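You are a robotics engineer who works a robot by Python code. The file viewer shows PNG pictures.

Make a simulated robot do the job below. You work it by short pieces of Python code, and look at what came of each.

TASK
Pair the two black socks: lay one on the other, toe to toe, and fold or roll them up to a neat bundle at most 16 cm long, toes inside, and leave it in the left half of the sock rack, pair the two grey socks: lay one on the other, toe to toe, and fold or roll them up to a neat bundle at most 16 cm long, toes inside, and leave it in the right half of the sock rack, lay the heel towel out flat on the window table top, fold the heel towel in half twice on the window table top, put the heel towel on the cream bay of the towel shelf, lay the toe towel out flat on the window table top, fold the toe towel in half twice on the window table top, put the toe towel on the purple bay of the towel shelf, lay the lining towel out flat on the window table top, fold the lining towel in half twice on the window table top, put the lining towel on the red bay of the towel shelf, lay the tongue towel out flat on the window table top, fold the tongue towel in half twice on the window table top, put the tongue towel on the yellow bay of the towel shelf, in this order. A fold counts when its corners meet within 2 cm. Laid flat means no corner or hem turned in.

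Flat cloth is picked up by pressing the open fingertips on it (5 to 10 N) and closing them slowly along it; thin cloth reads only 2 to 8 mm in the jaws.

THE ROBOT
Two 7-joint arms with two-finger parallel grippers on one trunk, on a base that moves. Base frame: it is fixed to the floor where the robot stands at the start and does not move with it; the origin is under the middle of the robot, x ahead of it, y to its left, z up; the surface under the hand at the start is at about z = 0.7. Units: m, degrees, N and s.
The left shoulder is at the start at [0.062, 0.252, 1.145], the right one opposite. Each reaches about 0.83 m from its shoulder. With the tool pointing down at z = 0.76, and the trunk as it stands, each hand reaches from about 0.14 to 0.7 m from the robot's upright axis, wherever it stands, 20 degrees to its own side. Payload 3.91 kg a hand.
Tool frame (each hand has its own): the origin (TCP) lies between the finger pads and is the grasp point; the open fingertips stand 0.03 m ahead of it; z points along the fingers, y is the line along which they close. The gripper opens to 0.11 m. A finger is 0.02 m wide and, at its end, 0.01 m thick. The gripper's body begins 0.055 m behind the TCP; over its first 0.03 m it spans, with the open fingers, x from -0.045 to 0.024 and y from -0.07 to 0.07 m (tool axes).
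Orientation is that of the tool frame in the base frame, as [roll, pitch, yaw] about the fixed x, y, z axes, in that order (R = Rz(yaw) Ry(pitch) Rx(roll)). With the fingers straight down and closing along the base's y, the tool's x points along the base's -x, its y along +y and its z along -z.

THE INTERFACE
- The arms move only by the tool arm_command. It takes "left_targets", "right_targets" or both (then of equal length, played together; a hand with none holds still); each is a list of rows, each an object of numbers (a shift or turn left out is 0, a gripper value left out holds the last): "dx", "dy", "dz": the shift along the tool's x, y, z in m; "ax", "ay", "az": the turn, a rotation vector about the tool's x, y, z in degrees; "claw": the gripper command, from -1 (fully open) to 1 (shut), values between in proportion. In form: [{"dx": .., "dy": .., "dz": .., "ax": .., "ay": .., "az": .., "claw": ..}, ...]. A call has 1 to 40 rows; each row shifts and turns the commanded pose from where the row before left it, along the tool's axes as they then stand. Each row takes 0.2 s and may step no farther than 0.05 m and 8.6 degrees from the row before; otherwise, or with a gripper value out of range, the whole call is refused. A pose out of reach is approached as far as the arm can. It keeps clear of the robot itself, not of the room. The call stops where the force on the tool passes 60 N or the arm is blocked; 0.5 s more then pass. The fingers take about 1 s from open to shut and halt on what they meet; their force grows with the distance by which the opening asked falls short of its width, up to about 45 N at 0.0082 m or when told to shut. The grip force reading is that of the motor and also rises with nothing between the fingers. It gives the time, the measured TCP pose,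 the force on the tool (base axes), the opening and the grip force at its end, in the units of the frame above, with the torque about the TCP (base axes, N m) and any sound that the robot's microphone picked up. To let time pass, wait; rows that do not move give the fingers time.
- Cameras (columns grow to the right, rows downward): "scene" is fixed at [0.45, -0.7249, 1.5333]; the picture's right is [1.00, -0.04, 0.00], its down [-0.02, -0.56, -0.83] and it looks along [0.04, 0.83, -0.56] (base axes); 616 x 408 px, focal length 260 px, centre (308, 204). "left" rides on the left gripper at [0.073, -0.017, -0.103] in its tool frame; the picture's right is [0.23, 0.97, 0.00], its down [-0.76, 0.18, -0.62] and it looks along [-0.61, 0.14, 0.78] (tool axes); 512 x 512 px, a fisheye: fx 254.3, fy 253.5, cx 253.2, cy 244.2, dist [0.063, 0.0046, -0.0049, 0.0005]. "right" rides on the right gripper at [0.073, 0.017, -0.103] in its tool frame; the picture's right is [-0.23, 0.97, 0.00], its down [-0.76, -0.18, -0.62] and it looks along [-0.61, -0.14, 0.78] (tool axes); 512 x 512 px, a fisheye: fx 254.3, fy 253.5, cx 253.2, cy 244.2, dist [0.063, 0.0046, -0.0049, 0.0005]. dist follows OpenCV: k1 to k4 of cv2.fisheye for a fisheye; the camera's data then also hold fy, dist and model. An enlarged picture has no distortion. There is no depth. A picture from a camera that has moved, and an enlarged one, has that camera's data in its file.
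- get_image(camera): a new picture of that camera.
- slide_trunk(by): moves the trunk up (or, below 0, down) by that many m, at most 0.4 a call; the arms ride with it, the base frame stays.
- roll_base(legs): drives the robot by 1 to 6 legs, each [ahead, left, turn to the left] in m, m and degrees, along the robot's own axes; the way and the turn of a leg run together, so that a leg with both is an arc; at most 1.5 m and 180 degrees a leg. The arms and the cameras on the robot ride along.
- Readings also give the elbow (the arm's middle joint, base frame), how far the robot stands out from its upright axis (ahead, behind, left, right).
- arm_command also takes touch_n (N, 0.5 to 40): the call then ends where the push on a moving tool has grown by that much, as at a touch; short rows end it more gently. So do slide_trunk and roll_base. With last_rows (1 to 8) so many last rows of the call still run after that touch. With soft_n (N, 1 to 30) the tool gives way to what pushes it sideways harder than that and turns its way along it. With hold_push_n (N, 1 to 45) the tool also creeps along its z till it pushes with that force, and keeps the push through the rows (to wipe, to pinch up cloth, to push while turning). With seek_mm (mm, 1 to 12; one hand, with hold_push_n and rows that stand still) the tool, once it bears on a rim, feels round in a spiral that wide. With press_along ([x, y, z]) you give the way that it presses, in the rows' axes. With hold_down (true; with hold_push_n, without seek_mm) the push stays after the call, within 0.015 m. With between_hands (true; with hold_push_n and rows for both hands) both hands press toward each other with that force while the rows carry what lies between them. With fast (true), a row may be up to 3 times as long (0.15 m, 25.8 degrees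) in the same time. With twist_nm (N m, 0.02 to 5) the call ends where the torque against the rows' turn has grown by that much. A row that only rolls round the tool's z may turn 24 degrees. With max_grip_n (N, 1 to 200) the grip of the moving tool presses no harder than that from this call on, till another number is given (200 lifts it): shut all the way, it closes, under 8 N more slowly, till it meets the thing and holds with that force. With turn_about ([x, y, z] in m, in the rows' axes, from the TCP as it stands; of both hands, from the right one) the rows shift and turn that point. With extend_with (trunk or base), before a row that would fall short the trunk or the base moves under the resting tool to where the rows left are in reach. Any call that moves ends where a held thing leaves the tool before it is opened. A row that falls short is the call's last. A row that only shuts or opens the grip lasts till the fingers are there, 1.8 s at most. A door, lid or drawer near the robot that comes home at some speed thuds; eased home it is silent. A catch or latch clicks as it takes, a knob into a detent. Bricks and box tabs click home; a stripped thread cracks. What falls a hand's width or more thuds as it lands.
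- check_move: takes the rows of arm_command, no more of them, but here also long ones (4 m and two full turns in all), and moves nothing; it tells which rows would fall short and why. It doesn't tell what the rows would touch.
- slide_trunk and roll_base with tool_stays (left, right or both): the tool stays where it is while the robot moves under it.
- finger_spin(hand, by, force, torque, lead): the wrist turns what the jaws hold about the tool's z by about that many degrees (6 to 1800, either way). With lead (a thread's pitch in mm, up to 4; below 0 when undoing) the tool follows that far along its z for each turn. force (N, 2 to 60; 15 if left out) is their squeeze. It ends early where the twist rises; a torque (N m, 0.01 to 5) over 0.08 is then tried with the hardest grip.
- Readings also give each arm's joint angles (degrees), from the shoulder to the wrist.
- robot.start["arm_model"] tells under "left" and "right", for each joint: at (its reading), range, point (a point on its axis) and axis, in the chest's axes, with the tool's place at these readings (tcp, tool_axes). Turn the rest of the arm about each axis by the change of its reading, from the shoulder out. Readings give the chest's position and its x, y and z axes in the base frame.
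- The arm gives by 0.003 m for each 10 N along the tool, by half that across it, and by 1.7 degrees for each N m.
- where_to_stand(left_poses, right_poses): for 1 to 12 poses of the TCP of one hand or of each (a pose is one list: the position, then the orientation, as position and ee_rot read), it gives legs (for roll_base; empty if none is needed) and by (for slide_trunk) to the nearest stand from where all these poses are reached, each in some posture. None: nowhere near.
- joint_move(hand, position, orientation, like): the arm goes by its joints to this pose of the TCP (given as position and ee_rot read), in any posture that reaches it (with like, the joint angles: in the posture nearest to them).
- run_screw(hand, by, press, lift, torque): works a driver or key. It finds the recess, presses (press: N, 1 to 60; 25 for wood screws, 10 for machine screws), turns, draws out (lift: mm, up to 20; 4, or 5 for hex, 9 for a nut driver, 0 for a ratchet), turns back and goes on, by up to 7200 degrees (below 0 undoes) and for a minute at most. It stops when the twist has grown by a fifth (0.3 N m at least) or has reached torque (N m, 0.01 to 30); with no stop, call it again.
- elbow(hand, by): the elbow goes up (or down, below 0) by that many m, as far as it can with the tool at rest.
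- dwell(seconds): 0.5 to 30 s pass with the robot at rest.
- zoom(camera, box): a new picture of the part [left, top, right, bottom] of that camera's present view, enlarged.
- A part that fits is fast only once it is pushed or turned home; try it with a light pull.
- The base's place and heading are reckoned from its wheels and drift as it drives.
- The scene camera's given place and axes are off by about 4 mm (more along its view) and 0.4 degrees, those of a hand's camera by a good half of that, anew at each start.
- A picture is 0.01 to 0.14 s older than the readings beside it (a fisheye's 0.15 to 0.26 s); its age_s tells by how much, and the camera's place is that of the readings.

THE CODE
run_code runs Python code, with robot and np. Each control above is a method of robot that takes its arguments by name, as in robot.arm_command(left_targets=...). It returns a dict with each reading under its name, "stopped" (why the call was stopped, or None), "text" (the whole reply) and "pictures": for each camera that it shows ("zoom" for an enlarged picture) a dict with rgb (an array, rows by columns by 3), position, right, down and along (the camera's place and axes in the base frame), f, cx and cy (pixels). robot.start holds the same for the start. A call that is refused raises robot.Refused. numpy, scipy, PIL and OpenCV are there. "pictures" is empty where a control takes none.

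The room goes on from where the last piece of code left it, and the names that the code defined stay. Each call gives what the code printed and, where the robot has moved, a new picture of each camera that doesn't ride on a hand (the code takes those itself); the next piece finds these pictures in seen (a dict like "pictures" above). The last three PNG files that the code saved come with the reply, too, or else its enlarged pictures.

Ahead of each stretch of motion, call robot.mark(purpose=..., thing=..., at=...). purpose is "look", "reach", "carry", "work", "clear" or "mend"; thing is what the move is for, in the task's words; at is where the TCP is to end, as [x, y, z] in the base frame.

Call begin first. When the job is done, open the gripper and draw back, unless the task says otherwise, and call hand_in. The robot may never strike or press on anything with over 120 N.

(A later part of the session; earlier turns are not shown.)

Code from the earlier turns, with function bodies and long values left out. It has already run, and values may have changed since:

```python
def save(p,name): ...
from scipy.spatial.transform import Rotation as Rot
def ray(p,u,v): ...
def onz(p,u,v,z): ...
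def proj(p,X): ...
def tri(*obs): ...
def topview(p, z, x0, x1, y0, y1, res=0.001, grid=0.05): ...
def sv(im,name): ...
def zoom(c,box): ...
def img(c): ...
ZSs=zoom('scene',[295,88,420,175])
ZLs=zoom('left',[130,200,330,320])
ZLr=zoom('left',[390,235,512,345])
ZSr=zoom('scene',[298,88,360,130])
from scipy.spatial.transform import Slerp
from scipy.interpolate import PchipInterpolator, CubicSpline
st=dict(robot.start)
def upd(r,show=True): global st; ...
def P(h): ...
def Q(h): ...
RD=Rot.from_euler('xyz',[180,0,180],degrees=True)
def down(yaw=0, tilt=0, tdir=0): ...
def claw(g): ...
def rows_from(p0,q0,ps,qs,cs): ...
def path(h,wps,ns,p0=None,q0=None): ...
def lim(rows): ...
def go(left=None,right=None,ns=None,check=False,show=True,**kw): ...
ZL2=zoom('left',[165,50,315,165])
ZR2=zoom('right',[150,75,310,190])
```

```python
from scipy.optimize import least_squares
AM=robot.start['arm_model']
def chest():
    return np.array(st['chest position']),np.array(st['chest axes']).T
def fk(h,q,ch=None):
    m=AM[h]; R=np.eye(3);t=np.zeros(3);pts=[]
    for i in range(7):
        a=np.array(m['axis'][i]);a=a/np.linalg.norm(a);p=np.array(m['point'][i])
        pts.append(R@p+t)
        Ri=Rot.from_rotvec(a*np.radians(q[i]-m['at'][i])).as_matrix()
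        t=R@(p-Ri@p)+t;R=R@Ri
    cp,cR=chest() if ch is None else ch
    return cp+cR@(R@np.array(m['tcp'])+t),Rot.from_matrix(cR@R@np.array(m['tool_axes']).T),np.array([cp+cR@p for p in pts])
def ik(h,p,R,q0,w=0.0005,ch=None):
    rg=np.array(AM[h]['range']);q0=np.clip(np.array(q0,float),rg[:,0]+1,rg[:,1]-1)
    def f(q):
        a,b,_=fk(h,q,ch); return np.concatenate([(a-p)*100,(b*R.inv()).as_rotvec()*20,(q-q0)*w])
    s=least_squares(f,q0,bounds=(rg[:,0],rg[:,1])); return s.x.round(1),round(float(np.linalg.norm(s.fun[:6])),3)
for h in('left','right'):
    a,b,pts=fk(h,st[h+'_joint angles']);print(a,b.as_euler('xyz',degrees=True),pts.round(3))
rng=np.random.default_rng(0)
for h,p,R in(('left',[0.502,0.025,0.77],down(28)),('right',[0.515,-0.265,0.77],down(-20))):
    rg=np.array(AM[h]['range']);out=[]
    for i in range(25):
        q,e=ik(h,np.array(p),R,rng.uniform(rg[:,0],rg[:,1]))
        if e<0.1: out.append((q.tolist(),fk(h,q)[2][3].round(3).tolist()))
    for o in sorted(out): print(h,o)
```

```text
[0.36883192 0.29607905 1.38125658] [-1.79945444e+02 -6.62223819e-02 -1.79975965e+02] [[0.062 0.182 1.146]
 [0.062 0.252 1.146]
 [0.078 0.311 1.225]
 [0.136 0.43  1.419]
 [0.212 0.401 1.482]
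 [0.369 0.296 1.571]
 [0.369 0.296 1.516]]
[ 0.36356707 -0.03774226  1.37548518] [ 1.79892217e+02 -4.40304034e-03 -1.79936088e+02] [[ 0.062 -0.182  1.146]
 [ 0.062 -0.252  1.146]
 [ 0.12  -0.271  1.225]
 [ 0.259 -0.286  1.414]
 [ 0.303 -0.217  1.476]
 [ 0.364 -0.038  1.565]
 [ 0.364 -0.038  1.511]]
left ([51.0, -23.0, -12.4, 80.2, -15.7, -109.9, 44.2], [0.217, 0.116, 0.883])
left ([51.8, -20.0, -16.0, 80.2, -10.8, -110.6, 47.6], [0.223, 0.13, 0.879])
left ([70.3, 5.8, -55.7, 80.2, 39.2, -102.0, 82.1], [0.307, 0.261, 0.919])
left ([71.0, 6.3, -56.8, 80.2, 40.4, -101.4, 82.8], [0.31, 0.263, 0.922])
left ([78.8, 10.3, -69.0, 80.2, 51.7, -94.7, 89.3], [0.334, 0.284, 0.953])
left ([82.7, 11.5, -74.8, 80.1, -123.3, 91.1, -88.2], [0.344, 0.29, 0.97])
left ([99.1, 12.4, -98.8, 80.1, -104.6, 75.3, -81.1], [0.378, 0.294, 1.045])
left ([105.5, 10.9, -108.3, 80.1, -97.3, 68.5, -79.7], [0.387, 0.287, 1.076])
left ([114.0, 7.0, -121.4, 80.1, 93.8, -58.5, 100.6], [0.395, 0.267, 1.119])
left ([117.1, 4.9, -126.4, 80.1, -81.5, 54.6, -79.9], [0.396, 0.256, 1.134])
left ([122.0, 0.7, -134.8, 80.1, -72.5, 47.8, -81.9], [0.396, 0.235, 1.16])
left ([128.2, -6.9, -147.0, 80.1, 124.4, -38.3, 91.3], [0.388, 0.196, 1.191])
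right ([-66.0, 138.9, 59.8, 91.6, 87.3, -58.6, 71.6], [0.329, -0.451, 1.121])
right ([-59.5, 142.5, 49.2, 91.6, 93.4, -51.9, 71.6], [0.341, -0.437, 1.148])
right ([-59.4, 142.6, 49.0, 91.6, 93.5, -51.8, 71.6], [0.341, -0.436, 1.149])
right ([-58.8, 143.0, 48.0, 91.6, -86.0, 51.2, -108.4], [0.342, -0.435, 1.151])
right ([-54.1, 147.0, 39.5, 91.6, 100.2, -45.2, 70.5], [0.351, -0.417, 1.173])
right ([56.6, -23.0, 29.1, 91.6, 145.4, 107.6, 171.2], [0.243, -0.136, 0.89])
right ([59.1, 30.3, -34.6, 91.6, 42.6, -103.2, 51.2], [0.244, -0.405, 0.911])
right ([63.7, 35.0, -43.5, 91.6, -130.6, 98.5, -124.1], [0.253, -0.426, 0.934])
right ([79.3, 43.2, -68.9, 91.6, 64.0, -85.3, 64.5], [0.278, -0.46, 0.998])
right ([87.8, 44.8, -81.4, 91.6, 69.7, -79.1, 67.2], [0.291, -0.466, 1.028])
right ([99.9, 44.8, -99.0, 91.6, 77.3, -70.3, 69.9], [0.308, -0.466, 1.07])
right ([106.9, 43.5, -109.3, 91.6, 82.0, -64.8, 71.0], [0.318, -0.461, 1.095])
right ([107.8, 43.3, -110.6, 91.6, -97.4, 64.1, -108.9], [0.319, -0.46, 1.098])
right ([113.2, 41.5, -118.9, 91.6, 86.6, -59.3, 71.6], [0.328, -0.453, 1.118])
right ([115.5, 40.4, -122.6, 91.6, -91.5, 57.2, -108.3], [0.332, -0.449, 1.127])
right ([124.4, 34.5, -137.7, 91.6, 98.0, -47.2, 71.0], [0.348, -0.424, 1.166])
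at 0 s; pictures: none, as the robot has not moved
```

```python
q0=np.array(st['left_joint angles'])
for like in([90,12,-85,80,-115,85,-85],[105,12,-105,80,-98,70,-80]):
    q1,e=ik('left',np.array([0.502,0.025,0.80]),down(28),like);print(q1,e)
    for s in np.linspace(0,1,11):
        a,b,pts=fk('left',q0+(q1-q0)*s);print(round(s,1),a.round(3),b.apply([0,0,1]).round(2),pts[3].round(2),pts[5].round(2))
```

```text
[  91.9   13.5  -83.5   83.2 -113.3   87.7  -83.2] 0.0
0.0 [0.369 0.296 1.381] [-0. -0. -1.] [0.14 0.43 1.42] [0.37 0.3  1.57]
0.1 [0.371 0.419 1.352] [ 0.08 -0.1  -0.99] [0.1  0.49 1.37] [0.36 0.44 1.54]
0.2 [0.367 0.518 1.282] [ 0.12 -0.2  -0.97] [0.08 0.54 1.31] [0.34 0.56 1.47]
0.3 [0.37  0.577 1.182] [ 0.11 -0.3  -0.95] [0.07 0.57 1.24] [0.35 0.63 1.36]
0.4 [0.387 0.585 1.069] [ 0.06 -0.39 -0.92] [0.09 0.58 1.16] [0.38 0.66 1.24]
0.5 [0.417 0.545 0.963] [-0.03 -0.45 -0.89] [0.12 0.58 1.09] [0.42 0.63 1.13]
0.6 [0.453 0.463 0.88 ] [-0.13 -0.46 -0.88] [0.17 0.55 1.04] [0.48 0.55 1.05]
0.7 [0.485 0.356 0.825] [-0.22 -0.4  -0.89] [0.23 0.5  1.  ] [0.53 0.43 0.99]
0.8 [0.505 0.239 0.799] [-0.24 -0.29 -0.93] [0.28 0.44 0.98] [0.55 0.29 0.97]
0.9 [0.511 0.126 0.793] [-0.17 -0.14 -0.97] [0.33 0.38 0.99] [0.54 0.15 0.98]
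1.0 [0.502 0.025 0.8  ] [ 0. -0. -1.] [0.37 0.3  1.01] [0.5  0.02 0.99]
[ 106.9   12.4 -104.8   83.2  -97.1   72.5  -79. ] 0.0
0.0 [0.369 0.296 1.381] [-0. -0. -1.] [0.14 0.43 1.42] [0.37 0.3  1.57]
0.1 [0.371 0.42  1.352] [ 0.1  -0.13 -0.99] [0.1  0.49 1.37] [0.35 0.45 1.54]
0.2 [0.369 0.519 1.28 ] [ 0.16 -0.26 -0.95] [0.07 0.54 1.31] [0.34 0.57 1.46]
0.3 [0.377 0.571 1.176] [ 0.17 -0.38 -0.91] [0.07 0.57 1.23] [0.35 0.64 1.35]
0.4 [0.404 0.567 1.062] [ 0.13 -0.49 -0.86] [0.09 0.58 1.16] [0.38 0.66 1.23]
0.5 [0.443 0.51  0.961] [ 0.04 -0.56 -0.83] [0.13 0.57 1.09] [0.44 0.62 1.12]
0.6 [0.482 0.413 0.887] [-0.08 -0.57 -0.81] [0.19 0.54 1.05] [0.5  0.52 1.04]
0.7 [0.508 0.297 0.842] [-0.18 -0.51 -0.84] [0.25 0.5  1.02] [0.54 0.39 1.  ]
0.8 [0.515 0.183 0.819] [-0.23 -0.38 -0.9 ] [0.31 0.44 1.02] [0.56 0.25 0.99]
0.9 [0.509 0.089 0.807] [-0.17 -0.19 -0.97] [0.36 0.37 1.05] [0.54 0.13 0.99]
1.0 [0.501 0.025 0.8  ] [-0.  0. -1.] [0.39 0.29 1.09] [0.5  0.02 0.99]
at 0 s; pictures: none, as the robot has not moved
```

```python
for like in([75,45,-70,100,-125,85,-75],[60,45,-55,100,-135,95,-75]):
    q1,e=ik('left',np.array([0.337,0.394,0.79]),down(30),like);print(q1,e)
    for s in np.linspace(0,1,11):
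        a,b,pts=fk('left',q0+(q1-q0)*s);print(round(s,1),a.round(3),b.apply([0,0,1]).round(2),pts[3].round(2),pts[5].round(2))
go(right=[([0.348,0.115,0.77],down(-25),0.045)],ns=[15],check=True)
go(left=[([0.337,0.394,0.77],down(30),0.045)],ns=[15],check=True)
print(ik('right',np.array([0.348,0.115,0.74]),down(-25),[90,0,-85,90,65,-85,80]))
```

```text
[  69.2   82.2  -73.2  124.7 -112.7   69.6 -104.3] 0.0
0.0 [0.369 0.296 1.381] [-0. -0. -1.] [0.14 0.43 1.42] [0.37 0.3  1.57]
0.1 [0.38  0.375 1.347] [ 0.04  0.04 -1.  ] [0.11 0.46 1.4 ] [0.37 0.37 1.54]
0.2 [0.381 0.448 1.3  ] [ 0.05  0.07 -1.  ] [0.09 0.49 1.38] [0.37 0.43 1.49]
0.3 [0.375 0.509 1.24 ] [ 0.03  0.1  -0.99] [0.07 0.52 1.35] [0.37 0.49 1.43]
0.4 [0.367 0.552 1.17 ] [ 0.    0.12 -0.99] [0.06 0.54 1.31] [0.37 0.53 1.36]
0.5 [0.358 0.575 1.095] [-0.03  0.12 -0.99] [0.06 0.56 1.27] [0.36 0.55 1.28]
0.6 [0.352 0.574 1.018] [-0.06  0.12 -0.99] [0.06 0.57 1.23] [0.36 0.55 1.21]
0.7 [0.349 0.553 0.946] [-0.07  0.11 -0.99] [0.06 0.58 1.2 ] [0.36 0.53 1.13]
0.8 [0.347 0.513 0.882] [-0.06  0.09 -0.99] [0.08 0.59 1.16] [0.36 0.5  1.07]
0.9 [0.344 0.458 0.829] [-0.03  0.06 -1.  ] [0.1  0.58 1.13] [0.35 0.45 1.02]
1.0 [0.337 0.394 0.79 ] [-0.  0. -1.] [0.12 0.58 1.1 ] [0.34 0.39 0.98]
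[  52.8   81.   -55.3  124.7 -113.6   72.2 -105.5] 0.0
0.0 [0.369 0.296 1.381] [-0. -0. -1.] [0.14 0.43 1.42] [0.37 0.3  1.57]
0.1 [0.384 0.369 1.344] [ 0.03  0.03 -1.  ] [0.12 0.46 1.4 ] [0.38 0.36 1.53]
0.2 [0.389 0.437 1.295] [ 0.03  0.07 -1.  ] [0.1  0.49 1.37] [0.38 0.42 1.48]
0.3 [0.387 0.494 1.236] [ 0.02  0.1  -0.99] [0.09 0.52 1.34] [0.38 0.47 1.42]
0.4 [0.381 0.535 1.169] [-0.01  0.13 -0.99] [0.08 0.54 1.31] [0.38 0.51 1.36]
0.5 [0.373 0.558 1.096] [-0.05  0.14 -0.99] [0.07 0.56 1.27] [0.38 0.53 1.28]
0.6 [0.366 0.561 1.022] [-0.07  0.14 -0.99] [0.07 0.57 1.24] [0.38 0.53 1.21]
0.7 [0.359 0.545 0.951] [-0.07  0.13 -0.99] [0.08 0.58 1.2 ] [0.37 0.52 1.14]
0.8 [0.353 0.509 0.886] [-0.06  0.11 -0.99] [0.08 0.59 1.16] [0.37 0.49 1.07]
0.9 [0.347 0.458 0.832] [-0.04  0.07 -1.  ] [0.1  0.58 1.12] [0.35 0.44 1.02]
1.0 [0.337 0.394 0.79 ] [ 0. -0. -1.] [0.11 0.58 1.09] [0.34 0.39 0.98]
{'right_targets': array([0.042, 1.667])}
every row is in reach
{'left_targets': array([0.041, 2.   ])}
every row is in reach
(array([ 79.1,  -5.2, -90.1,  85. ,  53.1, -90. , 115.2]), 0.0)
at 0 s; pictures: scene
```

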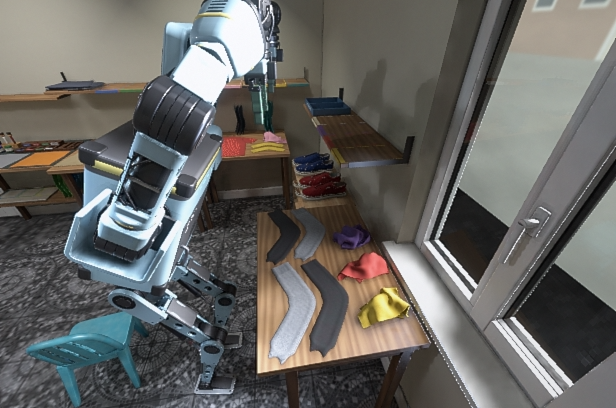

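```python
go(left=[([0.337,0.394,0.75],down(30),0.045),([0.45,0.38,0.88],None),([0.6,0.02,0.86],None),([0.508,0.016,0.74],None)],
   right=[([0.348,0.115,0.75],down(-25),0.045),([0.45,0.1,0.88],None),([0.6,-0.26,0.86],None),([0.52,-0.265,0.74],None)],ns=[15,5,12,5],check=True)
```

```text
{'left_targets': array([0.09, 2.  ]), 'right_targets': array([0.091, 1.667])}
left hand would fall short: row 27, 28, 29, 30, 31, 32, 33, 34, 35, 36, 37 (row 27: joint 1, 2 at its end (1 is at the shoulder); short by 0.032 m and 0.0 degrees; another posture of the arm reaches the last pose; with extend_with the robot looks for a place from which the rows are in reach)
at 0 s; pictures: scene
```

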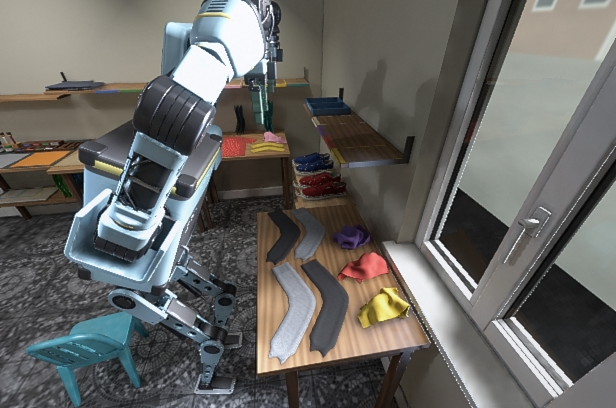

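```python
def eul(R): return [float(x) for x in R.as_euler('xyz',degrees=True)]
robot.mark(purpose='reach',thing='black sock',at=[0.337,0.394,0.73])
r=upd(robot.joint_move(hand='left',position=[0.337,0.394,0.80],orientation=eul(down(30)),like=[66,80,-68,124,-115,72,-104]))
L=img('left');save(L,'left.png')
```

```text
t 4.4 stopped: None
  left [0.3374, 0.3942, 0.7995] [-179.9, -0.1, -150.0] F [-0.6, 0.4, 0.5] gap 0.1103 gf 0.1 q [60.9, 82.4, -62.7, 125.4, -111.6, 71.8, -105.3] el [0.1128, 0.5786, 1.0964]
  right [0.3634, -0.038, 1.3749] [179.9, 0.1, 180.0] F [-0.4, 0.1, 0.5] gap 0.1102 gf 0.0 q [169.5, 10.9, -88.9, 69.9, 139.2, -115.1, 71.2] el [0.255, -0.2875, 1.4129]
at 4 s; pictures: scene, left.png
```

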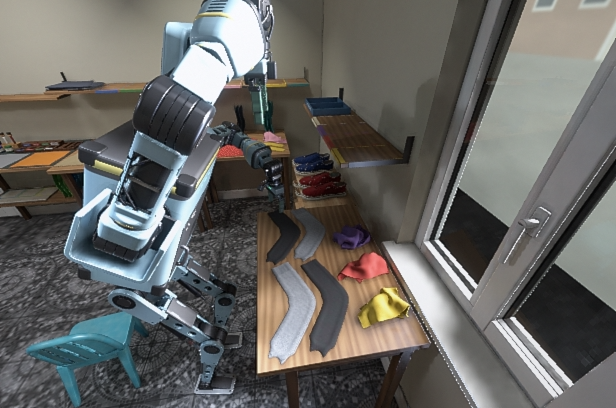

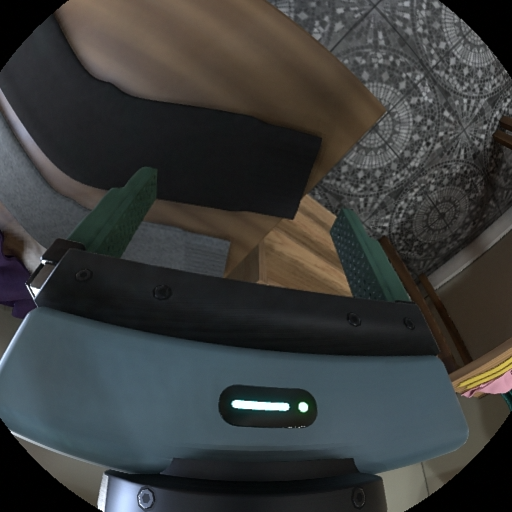

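```python
Zc=zoom('left',[230,60,410,240]);save(Zc,'a.png')
sv(topview(L,0.702,0.2,0.55,0.15,0.55,res=0.0005),'b.png')
```

```text
at 4 s; pictures: a.png, b.png
```

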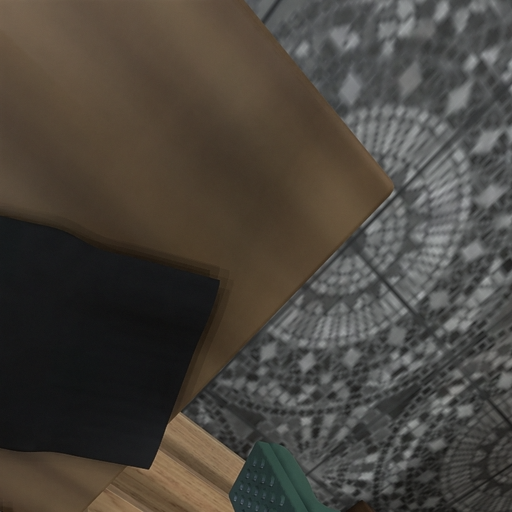

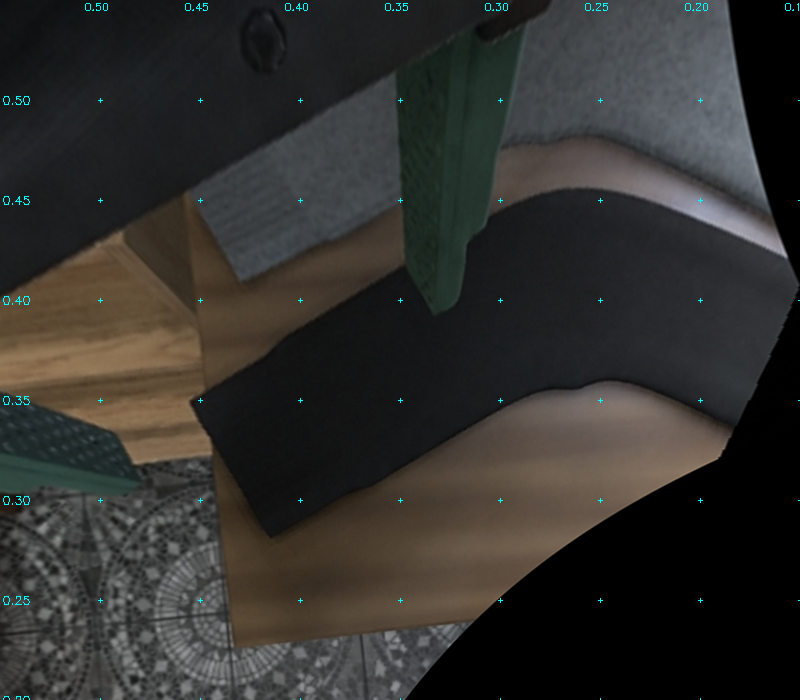

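```python
robot.mark(purpose='reach',thing='black sock',at=[0.344,0.107,0.73])
r=go(left=[([0.336,0.398,0.76],down(30),0.045),([0.335,0.3995,0.745],None)],right=[([0.35,0.09,0.82],down(-25),0.045),([0.344,0.107,0.745],None)],ns=[14,4])
L=img('left');R=img('right');save(L,'left.png');save(R,'right.png')
```

```text
Traceback (most recent call last):
  File "code20", line 3, in <module>
    r=go(left=[([0.336,0.398,0.76],down(30),0.045),([0.335,0.3995,0.745],None)],right=[([0.35,0.09,0.82],down(-25),0.045),([0.344,0.107,0.745],None)],ns=[14,4])
  File "code13", line 50, in go
    return upd(robot.arm_command(**a,**kw),show)
               ~~~~~~~~~~~~~~~~~^^^^^^^^^^
Refused: row 1 steps farther than a row can; nothing moved
at 4 s; pictures: scene
```

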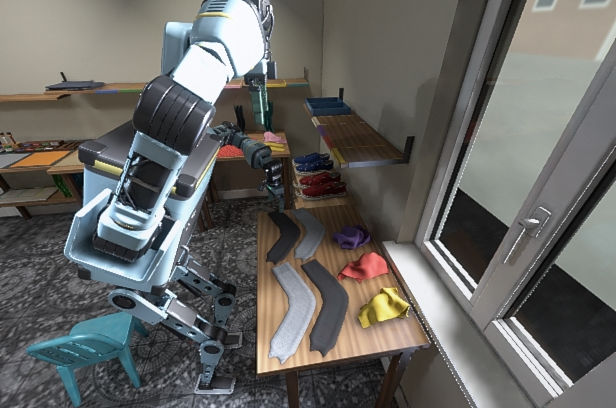

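```python
def go(left=None,right=None,ns=None,check=False,show=True,vmax=0.048,**kw):
    ns=list(ns)
    for it in range(60):
        a={}
        if left: a['left_targets']=path('left',left,ns)
        if right: a['right_targets']=path('right',right,ns)
        bad=None
        for rows in a.values():
            for i,r_ in enumerate(rows):
                d,an=lim([r_])
                if d>vmax or an>8.3: bad=int(np.searchsorted(np.cumsum(ns),i+1))
        if bad is None: break
        ns[bad]+=1
    if check:
        print(ns,robot.check_move(**a)['text']); return
    return upd(robot.arm_command(**a,**kw),show)
r=go(left=[([0.336,0.398,0.76],down(30),0.045),([0.335,0.3995,0.745],None)],right=[([0.35,0.09,0.82],down(-25),0.045),([0.344,0.107,0.745],None)],ns=[14,4])
L=img('left');R=img('right');save(L,'left.png');save(R,'right.png')
```

```text
t 8.9 stopped: None
  left [0.3338, 0.3999, 0.7466] [179.9, 0.0, -150.0] F [0.9, 0.1, 0.6] gap 0.0454 gf 0.1 q [56.7, 78.9, -65.7, 119.9, -117.5, 66.3, -105.6] el [0.1213, 0.5735, 1.0737]
  right [0.3431, 0.1066, 0.743] [-179.8, -0.1, 155.3] F [-0.5, -0.1, 0.1] gap 0.0455 gf 0.0 q [107.7, -11.4, -120.1, 87.9, 82.0, -61.6, 128.1] el [0.3759, -0.1627, 1.0853]
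at 9 s; pictures: scene, left.png, right.png
```

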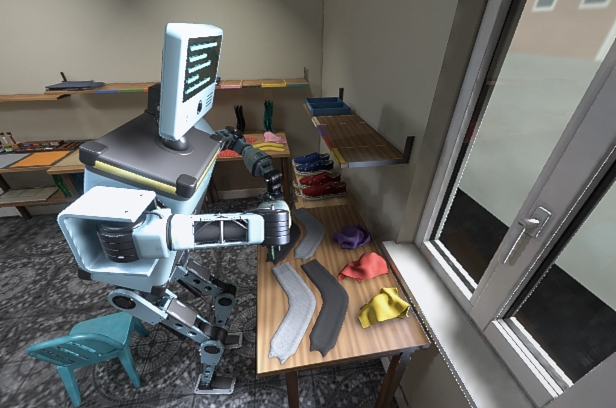

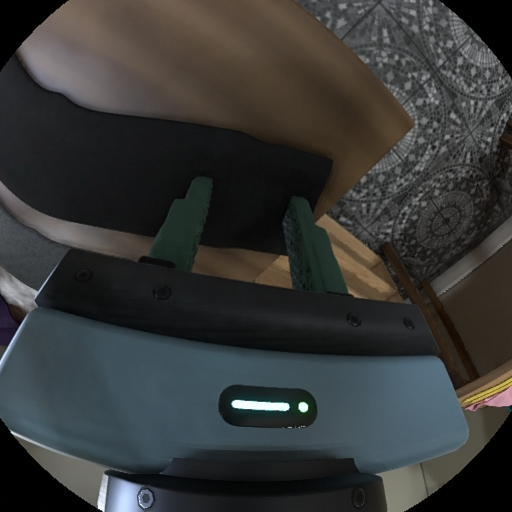

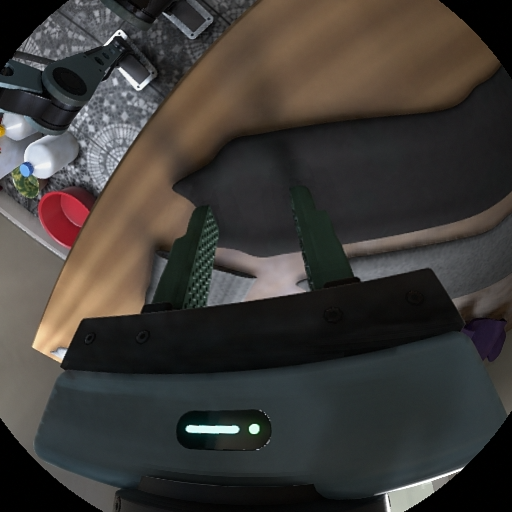

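```python
robot.mark(purpose='work',thing='black sock',at=[0.344,0.107,0.73])
r=upd(robot.arm_command(left_targets=[dict(dz=0.005),dict(dz=0.004),{},{},{},{}],right_targets=[dict(dz=0.003),dict(dz=0.002),{},{},{},{}],hold_push_n=7))
print(r['text'])
```

```text
t 10.2 stopped: None
  left [0.3345, 0.3998, 0.7327] [179.9, 0.1, -150.1] F [-1.3, 0.0, 8.1] gap 0.0454 gf 0.0 q [55.6, 77.5, -66.3, 117.9, -118.9, 65.1, -105.8] el [0.1184, 0.5693, 1.0684]
  right [0.3434, 0.1061, 0.7315] [179.9, 0.0, 155.3] F [0.5, -1.8, 8.1] gap 0.0454 gf 0.1 q [106.2, -11.6, -120.8, 86.5, 81.0, -60.9, 127.7] el [0.3792, -0.1572, 1.0754]
clock: 10.2
left_position: [0.3345, 0.3998, 0.7327]
left_ee_rot: [179.9, 0.1, -150.1]
left_force: [-1.3, 0.0, 8.1]
left_mean force: [-0.89, 0.49, 6.83]
left_moment: [0.05, 0.02, -0.01]
left_finger_gap: 0.0454
left_gripper_force: 0.0
left_joint angles: [55.6, 77.5, -66.3, 117.9, -118.9, 65.1, -105.8]
left_elbow: [0.1184, 0.5693, 1.0684]
right_position: [0.3434, 0.1061, 0.7315]
right_ee_rot: [179.9, 0.0, 155.3]
right_force: [0.5, -1.8, 8.1]
right_mean force: [0.07, -1.51, 5.31]
right_moment: [0.05, -0.02, 0.0]
right_finger_gap: 0.0454
right_gripper_force: 0.1
right_joint angles: [106.2, -11.6, -120.8, 86.5, 81.0, -60.9, 127.7]
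right_elbow: [0.3792, -0.1572, 1.0754]
left joints allow a turn about the tool's z of: [60.0, -280.0]
right joints allow a turn about the tool's z of: [80.0, -300.0]
trunk travel left (down, up): [-0.408, 0.106]
robot x, y, heading: [0.0007, 0.0006, -0.2]
stands out: [0.435, 0.288, 0.642, 0.318]
chest position: [0.0429, -0.0012, 1.1535]
chest axes: [[0.8989, 0.0002, -0.4381], [0.0, 1.0, 0.0006], [0.4381, -0.0005, 0.8989]]
at 10 s; pictures: scene
```

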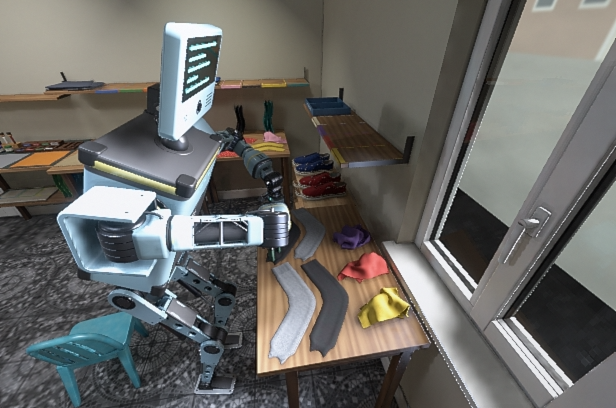

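```python
def pinch_rows(g0,shift,n=8):
    rows=[]
    for i in range(n):
        g=g0*(1-(i+1)/n)
        rows.append(dict(dy=shift/(n-1) if i<n-1 else 0,claw=claw(g)))
    return rows+[dict(claw=1.0)]
r=upd(robot.arm_command(left_targets=pinch_rows(0.045,-0.019),right_targets=pinch_rows(0.045,0.019),hold_push_n=7))
L=img('left');R=img('right');save(L,'left.png');save(R,'right.png')
```

```text
t 12.4 stopped: None
  left [0.3436, 0.383, 0.7314] [179.4, 0.4, -150.2] F [-0.4, 1.1, 6.4] gap 0.0036 gf 44.6 q [56.8, 74.3, -65.9, 117.8, -120.2, 68.5, -104.0] el [0.1276, 0.5671, 1.052]
  right [0.3512, 0.1237, 0.7319] [-180.0, 0.1, 155.2] F [-0.5, -1.6, 8.2] gap 0.0027 gf 44.8 q [105.0, -14.0, -119.7, 81.4, 82.4, -62.1, 124.9] el [0.3664, -0.1476, 1.0696]
at 13 s; pictures: scene, left.png, right.png
```

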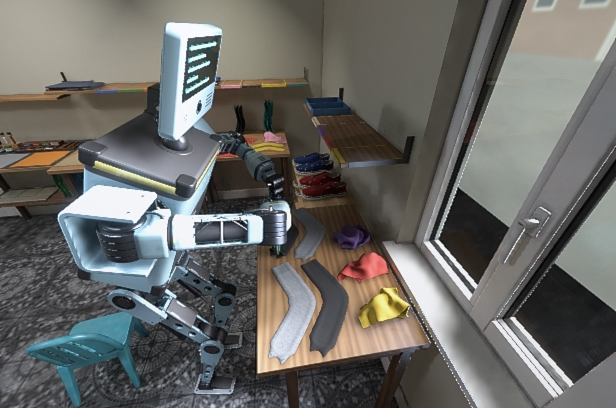

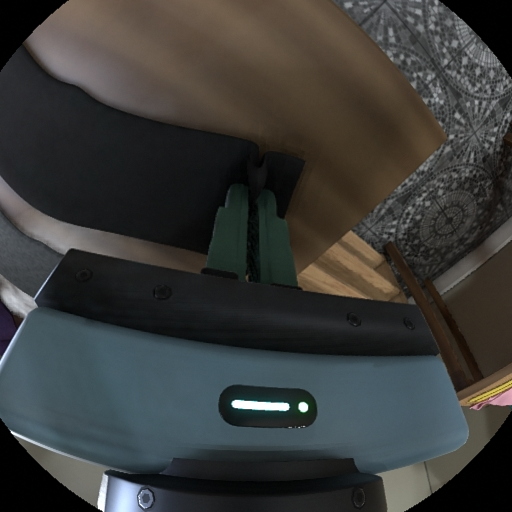

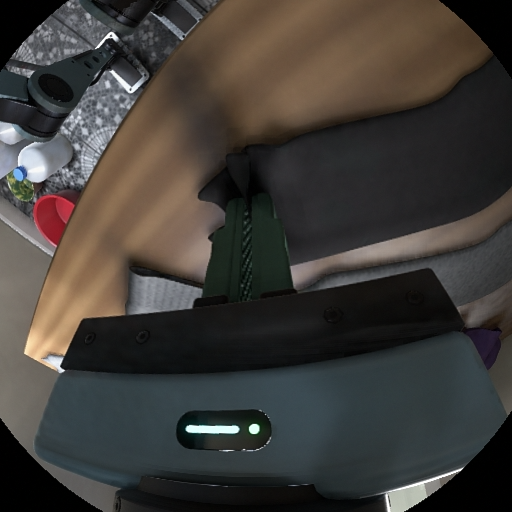

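```python
gl=P('left');gr=P('right');off=np.array([0.171,-0.378,0])
robot.mark(purpose='carry',thing='black sock',at=list(map(float,gr+off)))
W=[np.array([0.025,-0.005,0.11]),np.array([0.10,-0.2,0.15]),off+[0.045,0,0.145]]
r=go(left=[(gl+w,down(30)) for w in W],right=[(gr+w,down(-25)) for w in W],ns=[5,7,8])
L=img('left');R=img('right');save(L,'left.png');save(R,'right.png');save(zoom('scene',[250,190,430,370]),'a.png')
```

```text
t 17.1 stopped: None
  left [0.5608, 0.0077, 0.8781] [-179.8, -0.1, -149.9] F [-0.2, -0.7, 0.0] gap 0.0036 gf 45.2 q [97.5, 6.2, -74.1, 69.5, -112.0, 95.6, -90.3] el [0.3812, 0.2588, 1.0504]
  right [0.5672, -0.2549, 0.8748] [-179.9, 0.0, 155.2] F [0.2, -0.3, -0.3] gap 0.0027 gf 45.4 q [118.8, 39.4, -108.5, 85.1, 93.8, -73.7, 69.6] el [0.3364, -0.4402, 1.1513]
at 18 s; pictures: scene, left.png, right.png, a.png
```

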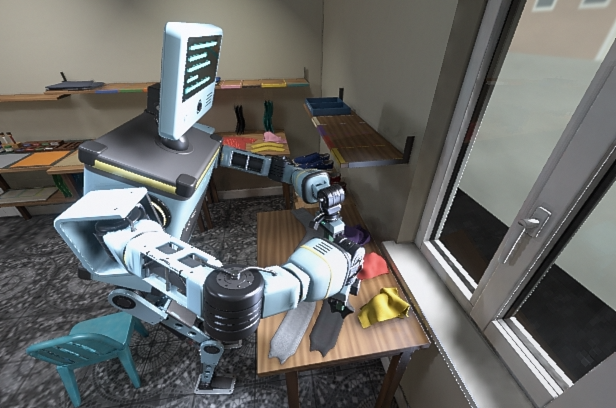

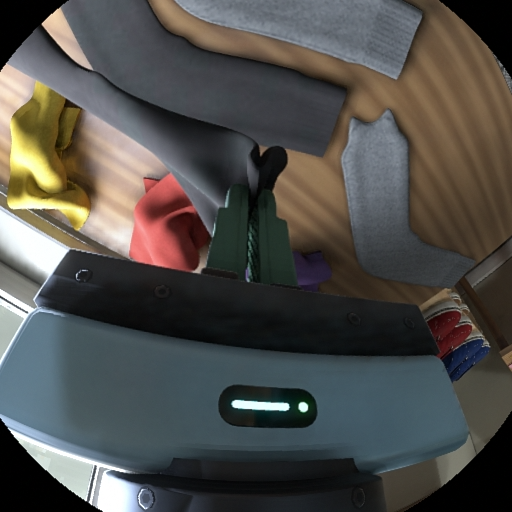

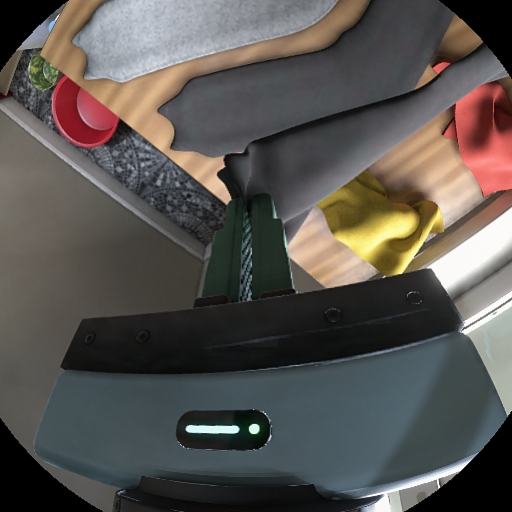

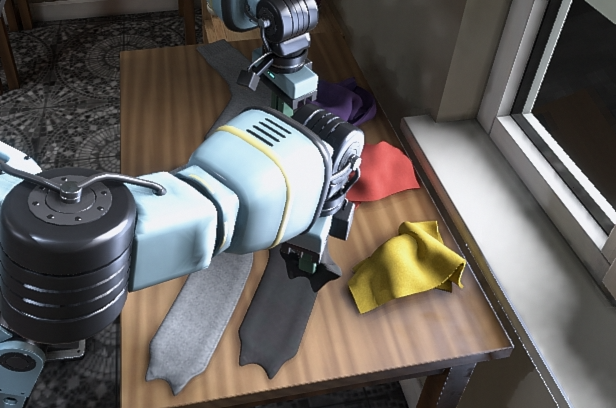

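```python
A=zoom('left',[0,10,290,260]);B=zoom('right',[220,10,512,260]);save(A,'a.png');save(B,'b.png')
```

```text
at 18 s; pictures: a.png, b.png
```

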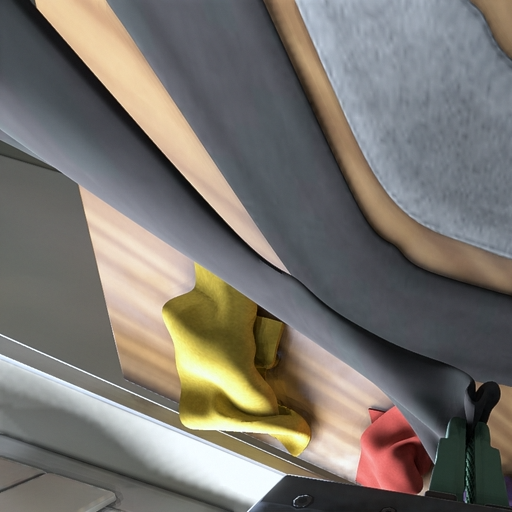

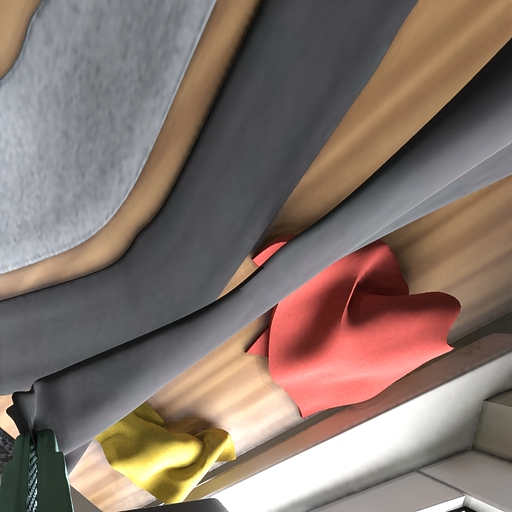

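```python
print(tri((A,300,283),(B,222,297)))
W=[off+[0.042,0,0.085],off+[0.014,0,0.045],off+[0,0,0.008]]
r=go(left=[(gl+w,down(30)) for w in W],right=[(gr+w,down(-25)) for w in W],ns=[3,3,4])
L=img('left');R=img('right');save(L,'left.png');save(R,'right.png');save(zoom('scene',[250,190,430,370]),'a.png')
```

```text
(array([ 0.5721, -0.1232,  0.8122]), [0.0025, 0.0025])
t 20.2 stopped: None
  left [0.5146, 0.0048, 0.7403] [-179.8, -0.1, -149.9] F [0.5, 0.3, 0.4] gap 0.0036 gf 45.4 q [85.4, 6.9, -81.8, 70.0, -119.8, 83.1, -87.3] el [0.3545, 0.2615, 0.9794]
  right [0.5221, -0.2532, 0.7395] [-179.8, 0.0, 154.7] F [0.2, -0.4, 0.5] gap 0.0027 gf 45.3 q [106.7, 38.8, -114.8, 86.6, 83.6, -59.3, 76.5] el [0.3334, -0.4368, 1.0861]
at 20 s; pictures: scene, left.png, right.png, a.png
```

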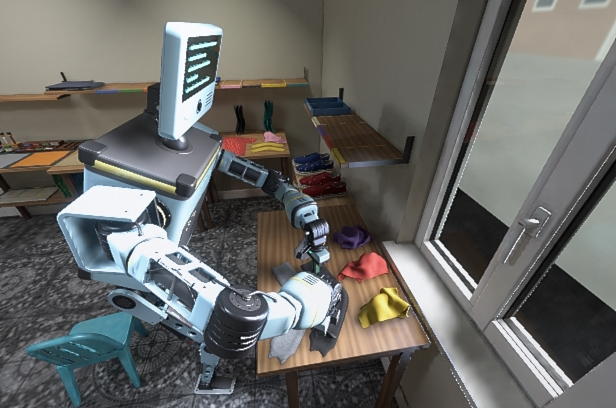

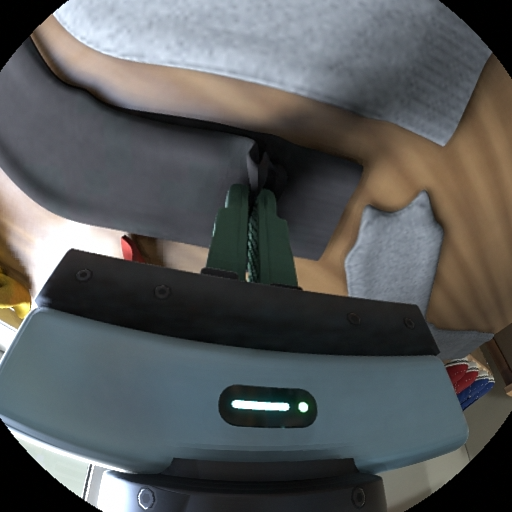

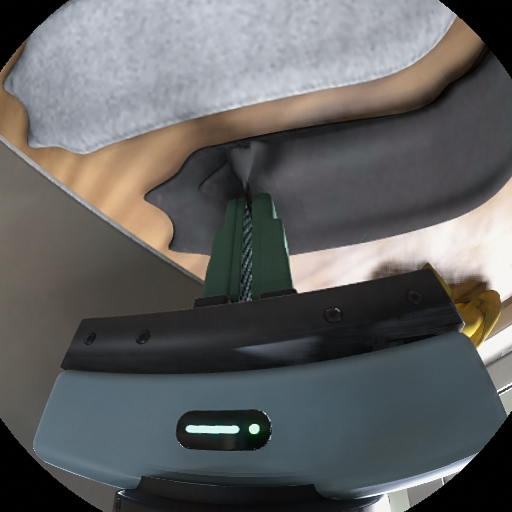

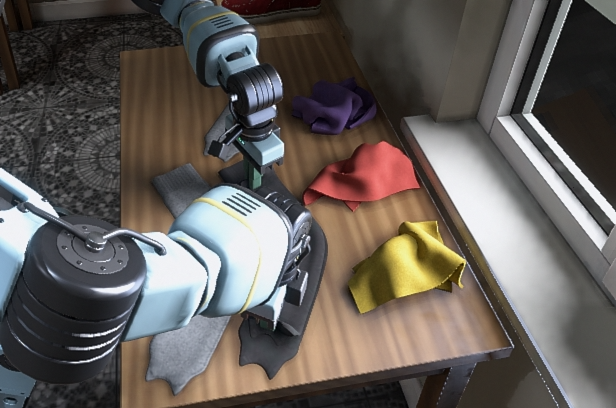

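```python
def gam(im,g=0.55): return (255*(np.asarray(im)/255.)**g).astype(np.uint8)
A=zoom('left',[190,110,380,280]);B=zoom('right',[130,110,320,280]);sv(gam(A['rgb']),'a.png');sv(gam(B['rgb']),'b.png')
L=img('left');sv(gam(topview(L,0.704,0.4,0.68,-0.25,0.12,res=0.0005)),'c.png')
```

```text
at 20 s; pictures: a.png, b.png, c.png
```

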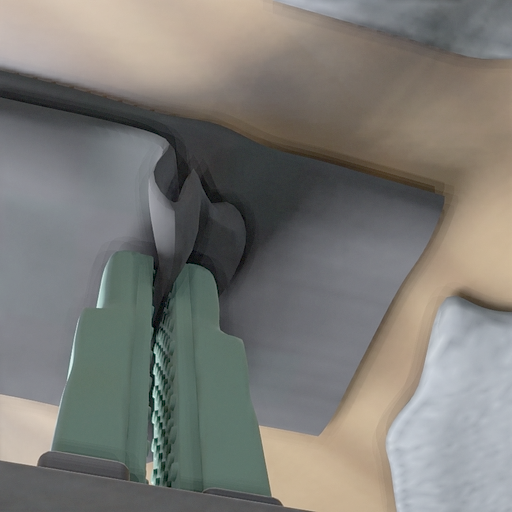

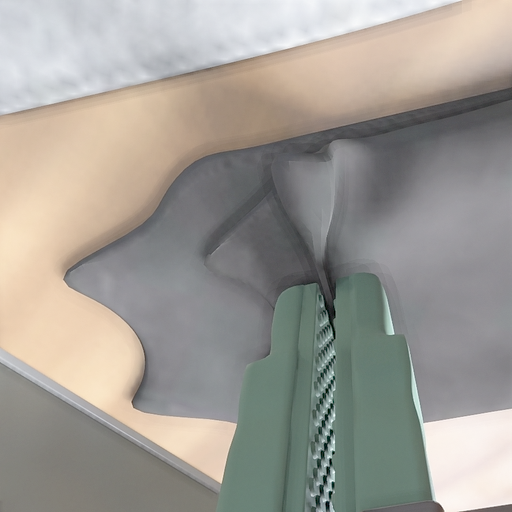

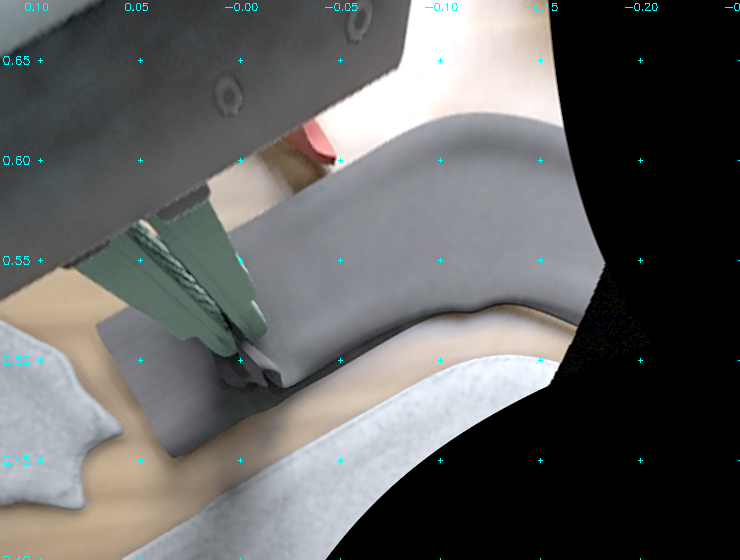

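```python
def spread_rows(g1,shift,n=6,g0=0.004):
    return [dict(dy=shift/n,claw=claw(g0+(g1-g0)*(i+1)/n)) for i in range(n)]
robot.mark(purpose='work',thing='black socks',at=[0.514,-0.27,0.734])
r=upd(robot.arm_command(left_targets=[dict(dz=0.003),{},{}]+spread_rows(0.048,0.021),right_targets=[dict(dz=0.003),{},{}]+spread_rows(0.048,-0.021),hold_push_n=3))
A=zoom('left',[170,110,380,280]);B=zoom('right',[130,110,340,280]);sv(gam(A['rgb']),'a.png');sv(gam(B['rgb']),'b.png')
```

```text
t 22.5 stopped: None
  left [0.5043, 0.0221, 0.7351] [-179.6, -0.2, -150.0] F [0.9, -0.7, 0.8] gap 0.0477 gf 0.1 q [84.4, 10.8, -82.2, 75.1, -120.1, 83.0, -86.0] el [0.3486, 0.2869, 0.9754]
  right [0.512, -0.2737, 0.7353] [179.8, -0.2, 154.8] F [0.1, 1.0, 1.6] gap 0.0481 gf 0.2 q [106.1, 41.9, -114.8, 88.2, 82.7, -58.5, 75.2] el [0.3218, -0.4549, 1.0887]
at 23 s; pictures: scene, a.png, b.png
```

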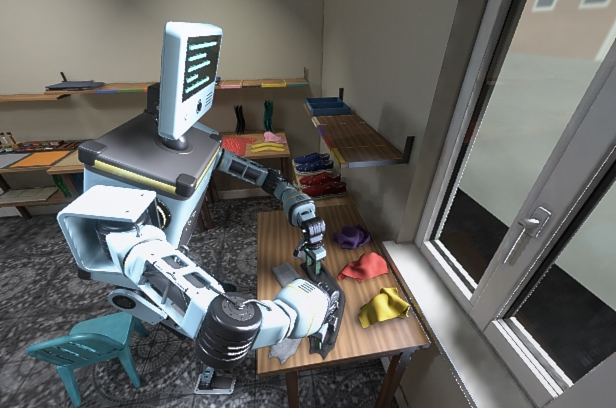

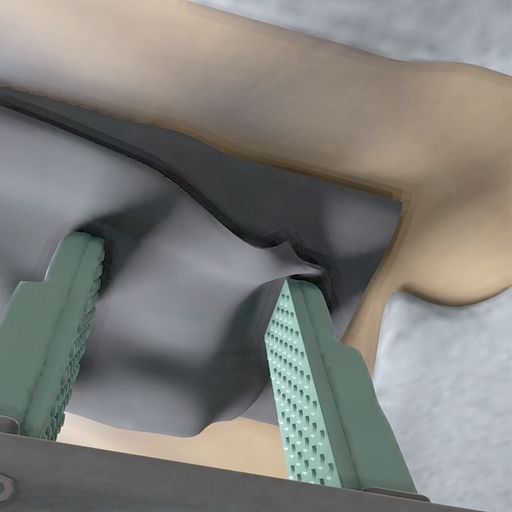

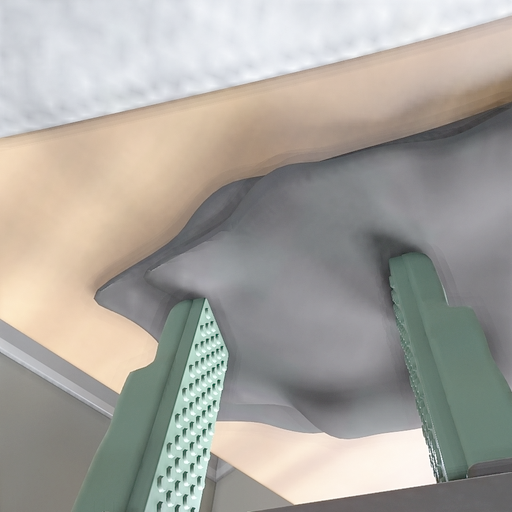

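```python
robot.mark(purpose='clear',thing='black socks',at=[0.49,0.07,0.80])
r=go(left=[([0.502,0.026,0.765],down(30)),([0.49,0.07,0.80],down(30))],ns=[2,3])
L=img('left');A=zoom('left',[100,60,330,260]);sv(gam(A['rgb']),'a.png');sv(gam(topview(L,0.704,0.4,0.68,-0.25,0.12,res=0.0005)),'c.png')
```

```text
t 24.1 stopped: None
  left [0.49, 0.0698, 0.8004] [-179.9, 0.0, -149.9] F [-0.1, -0.9, 0.0] gap 0.0478 gf 0.1 q [88.1, 21.0, -79.5, 91.2, -115.9, 90.3, -82.2] el [0.3475, 0.3425, 1.0014]
  right [0.512, -0.2736, 0.7349] [179.8, 0.0, 154.7] F [-0.5, 0.9, 1.9] gap 0.0481 gf 0.2 q [106.0, 41.9, -114.8, 88.2, 82.7, -58.5, 75.2] el [0.3218, -0.4549, 1.0887]
at 24 s; pictures: scene, a.png, c.png
```

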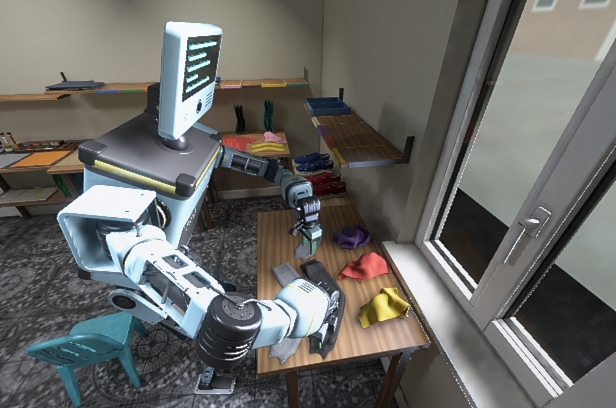

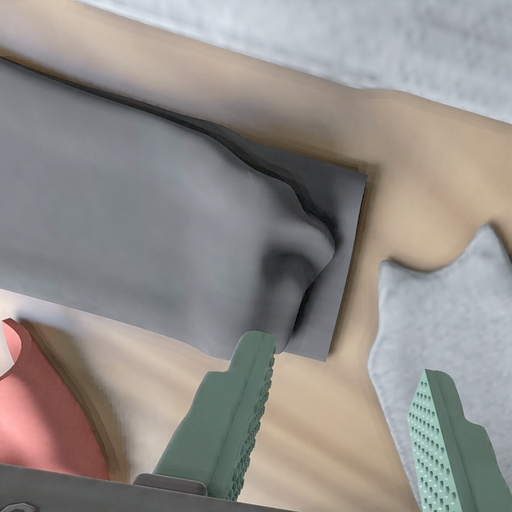

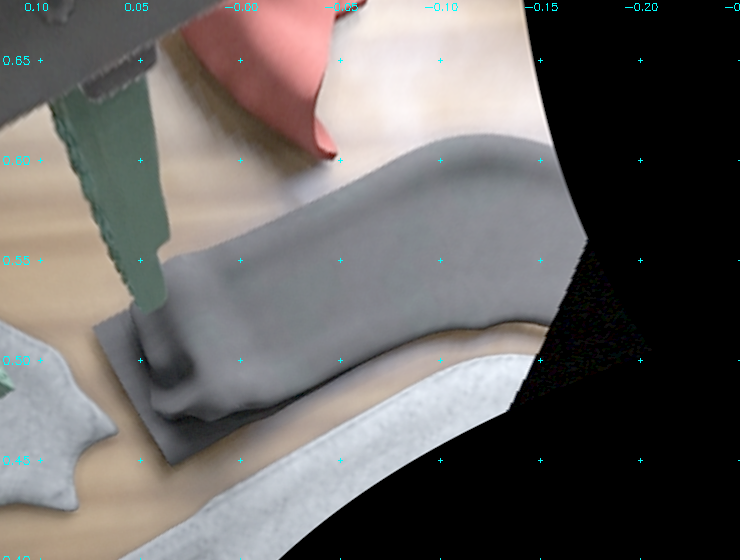

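```python
robot.mark(purpose='work',thing='black socks',at=[0.52,-0.255,0.733])
r=upd(robot.arm_command(right_targets=[{},{},{}]+pinch_rows(0.048,0.018),hold_push_n=8))
B=zoom('right',[130,80,380,280]);sv(gam(B['rgb']),'b.png')
```

```text
t 31.4 stopped: None
  left [0.49, 0.0698, 0.8001] [180.0, 0.0, -149.9] F [0.2, 1.0, -0.1] gap 0.0478 gf 0.0 q [88.1, 20.9, -79.6, 91.1, -115.9, 90.3, -82.2] el [0.3477, 0.3422, 0.9983]
  right [0.5207, -0.2573, 0.7346] [179.7, 0.2, 154.5] F [-0.6, -0.4, 7.4] gap 0.008 gf 6.1 q [105.3, 39.4, -113.6, 86.3, 82.6, -59.0, 76.2] el [0.3283, -0.4414, 1.0822]
at 31 s; pictures: scene, b.png
```

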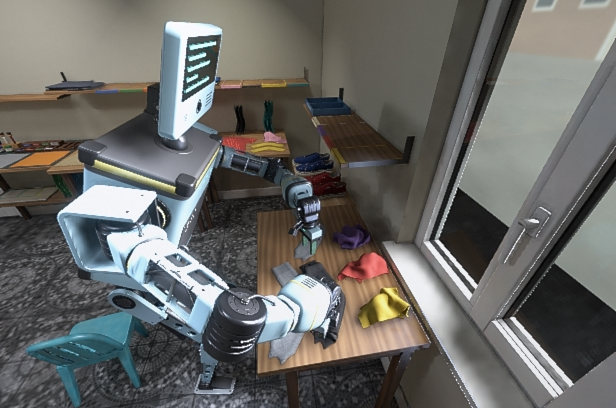

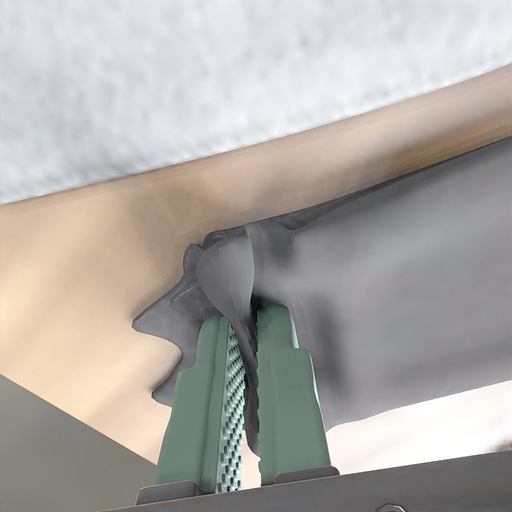

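```python
r=robot.get_image(camera='right');print(r['text']);print(r.keys())
B=zoom('right',[190,130,300,240]);sv(gam(B['rgb']),'b.png')
```

```text
taken
dict_keys(['stopped', 'text', 'taken', 'pictures'])
at 31 s; pictures: b.png
```

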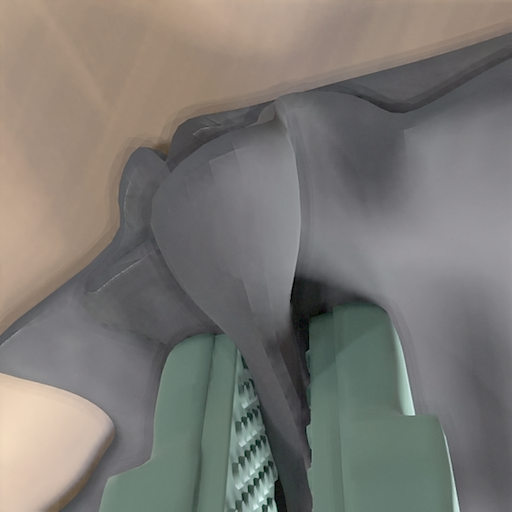

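```python
r=upd(robot.arm_command(right_targets=[dict(claw=1.0)]));print(r['text'])
```

```text
t 31.7 stopped: None
  left [0.4899, 0.0698, 0.8002] [180.0, 0.0, -149.9] F [0.3, -0.3, 0.2] gap 0.0478 gf 0.1 q [88.1, 20.9, -79.6, 91.1, -115.9, 90.3, -82.2] el [0.3483, 0.3437, 0.9986]
  right [0.5206, -0.2573, 0.7346] [179.7, 0.2, 154.5] F [0.2, -0.7, 6.4] gap 0.008 gf 6.2 q [105.3, 39.4, -113.6, 86.3, 82.6, -59.0, 76.2] el [0.3283, -0.4414, 1.0822]
clock: 31.7
left_position: [0.4899, 0.0698, 0.8002]
left_ee_rot: [180.0, 0.0, -149.9]
left_force: [0.3, -0.3, 0.2]
left_mean force: [0.15, 0.55, -0.09]
left_moment: [-0.01, -0.02, -0.03]
left_finger_gap: 0.0478
left_gripper_force: 0.1
left_joint angles: [88.1, 20.9, -79.6, 91.1, -115.9, 90.3, -82.2]
left_elbow: [0.3483, 0.3437, 0.9986]
right_position: [0.5206, -0.2573, 0.7346]
right_ee_rot: [179.7, 0.2, 154.5]
right_force: [0.2, -0.7, 6.4]
right_mean force: [0.01, -0.76, 6.35]
right_moment: [0.03, -0.01, -0.02]
right_finger_gap: 0.008
right_gripper_force: 6.2
right_joint angles: [105.3, 39.4, -113.6, 86.3, 82.6, -59.0, 76.2]
right_elbow: [0.3283, -0.4414, 1.0822]
right joints allow a turn about the tool's z of: [100.0, -240.0]
trunk travel left (down, up): [-0.409, 0.106]
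robot x, y, heading: [0.0007, 0.0006, -0.2]
stands out: [0.572, 0.288, 0.411, 0.52]
chest position: [0.0421, 0.0004, 1.1548]
chest axes: [[0.8996, 0.0, -0.4366], [0.0, 1.0, -0.0001], [0.4366, 0.0001, 0.8996]]
at 32 s; pictures: scene
```

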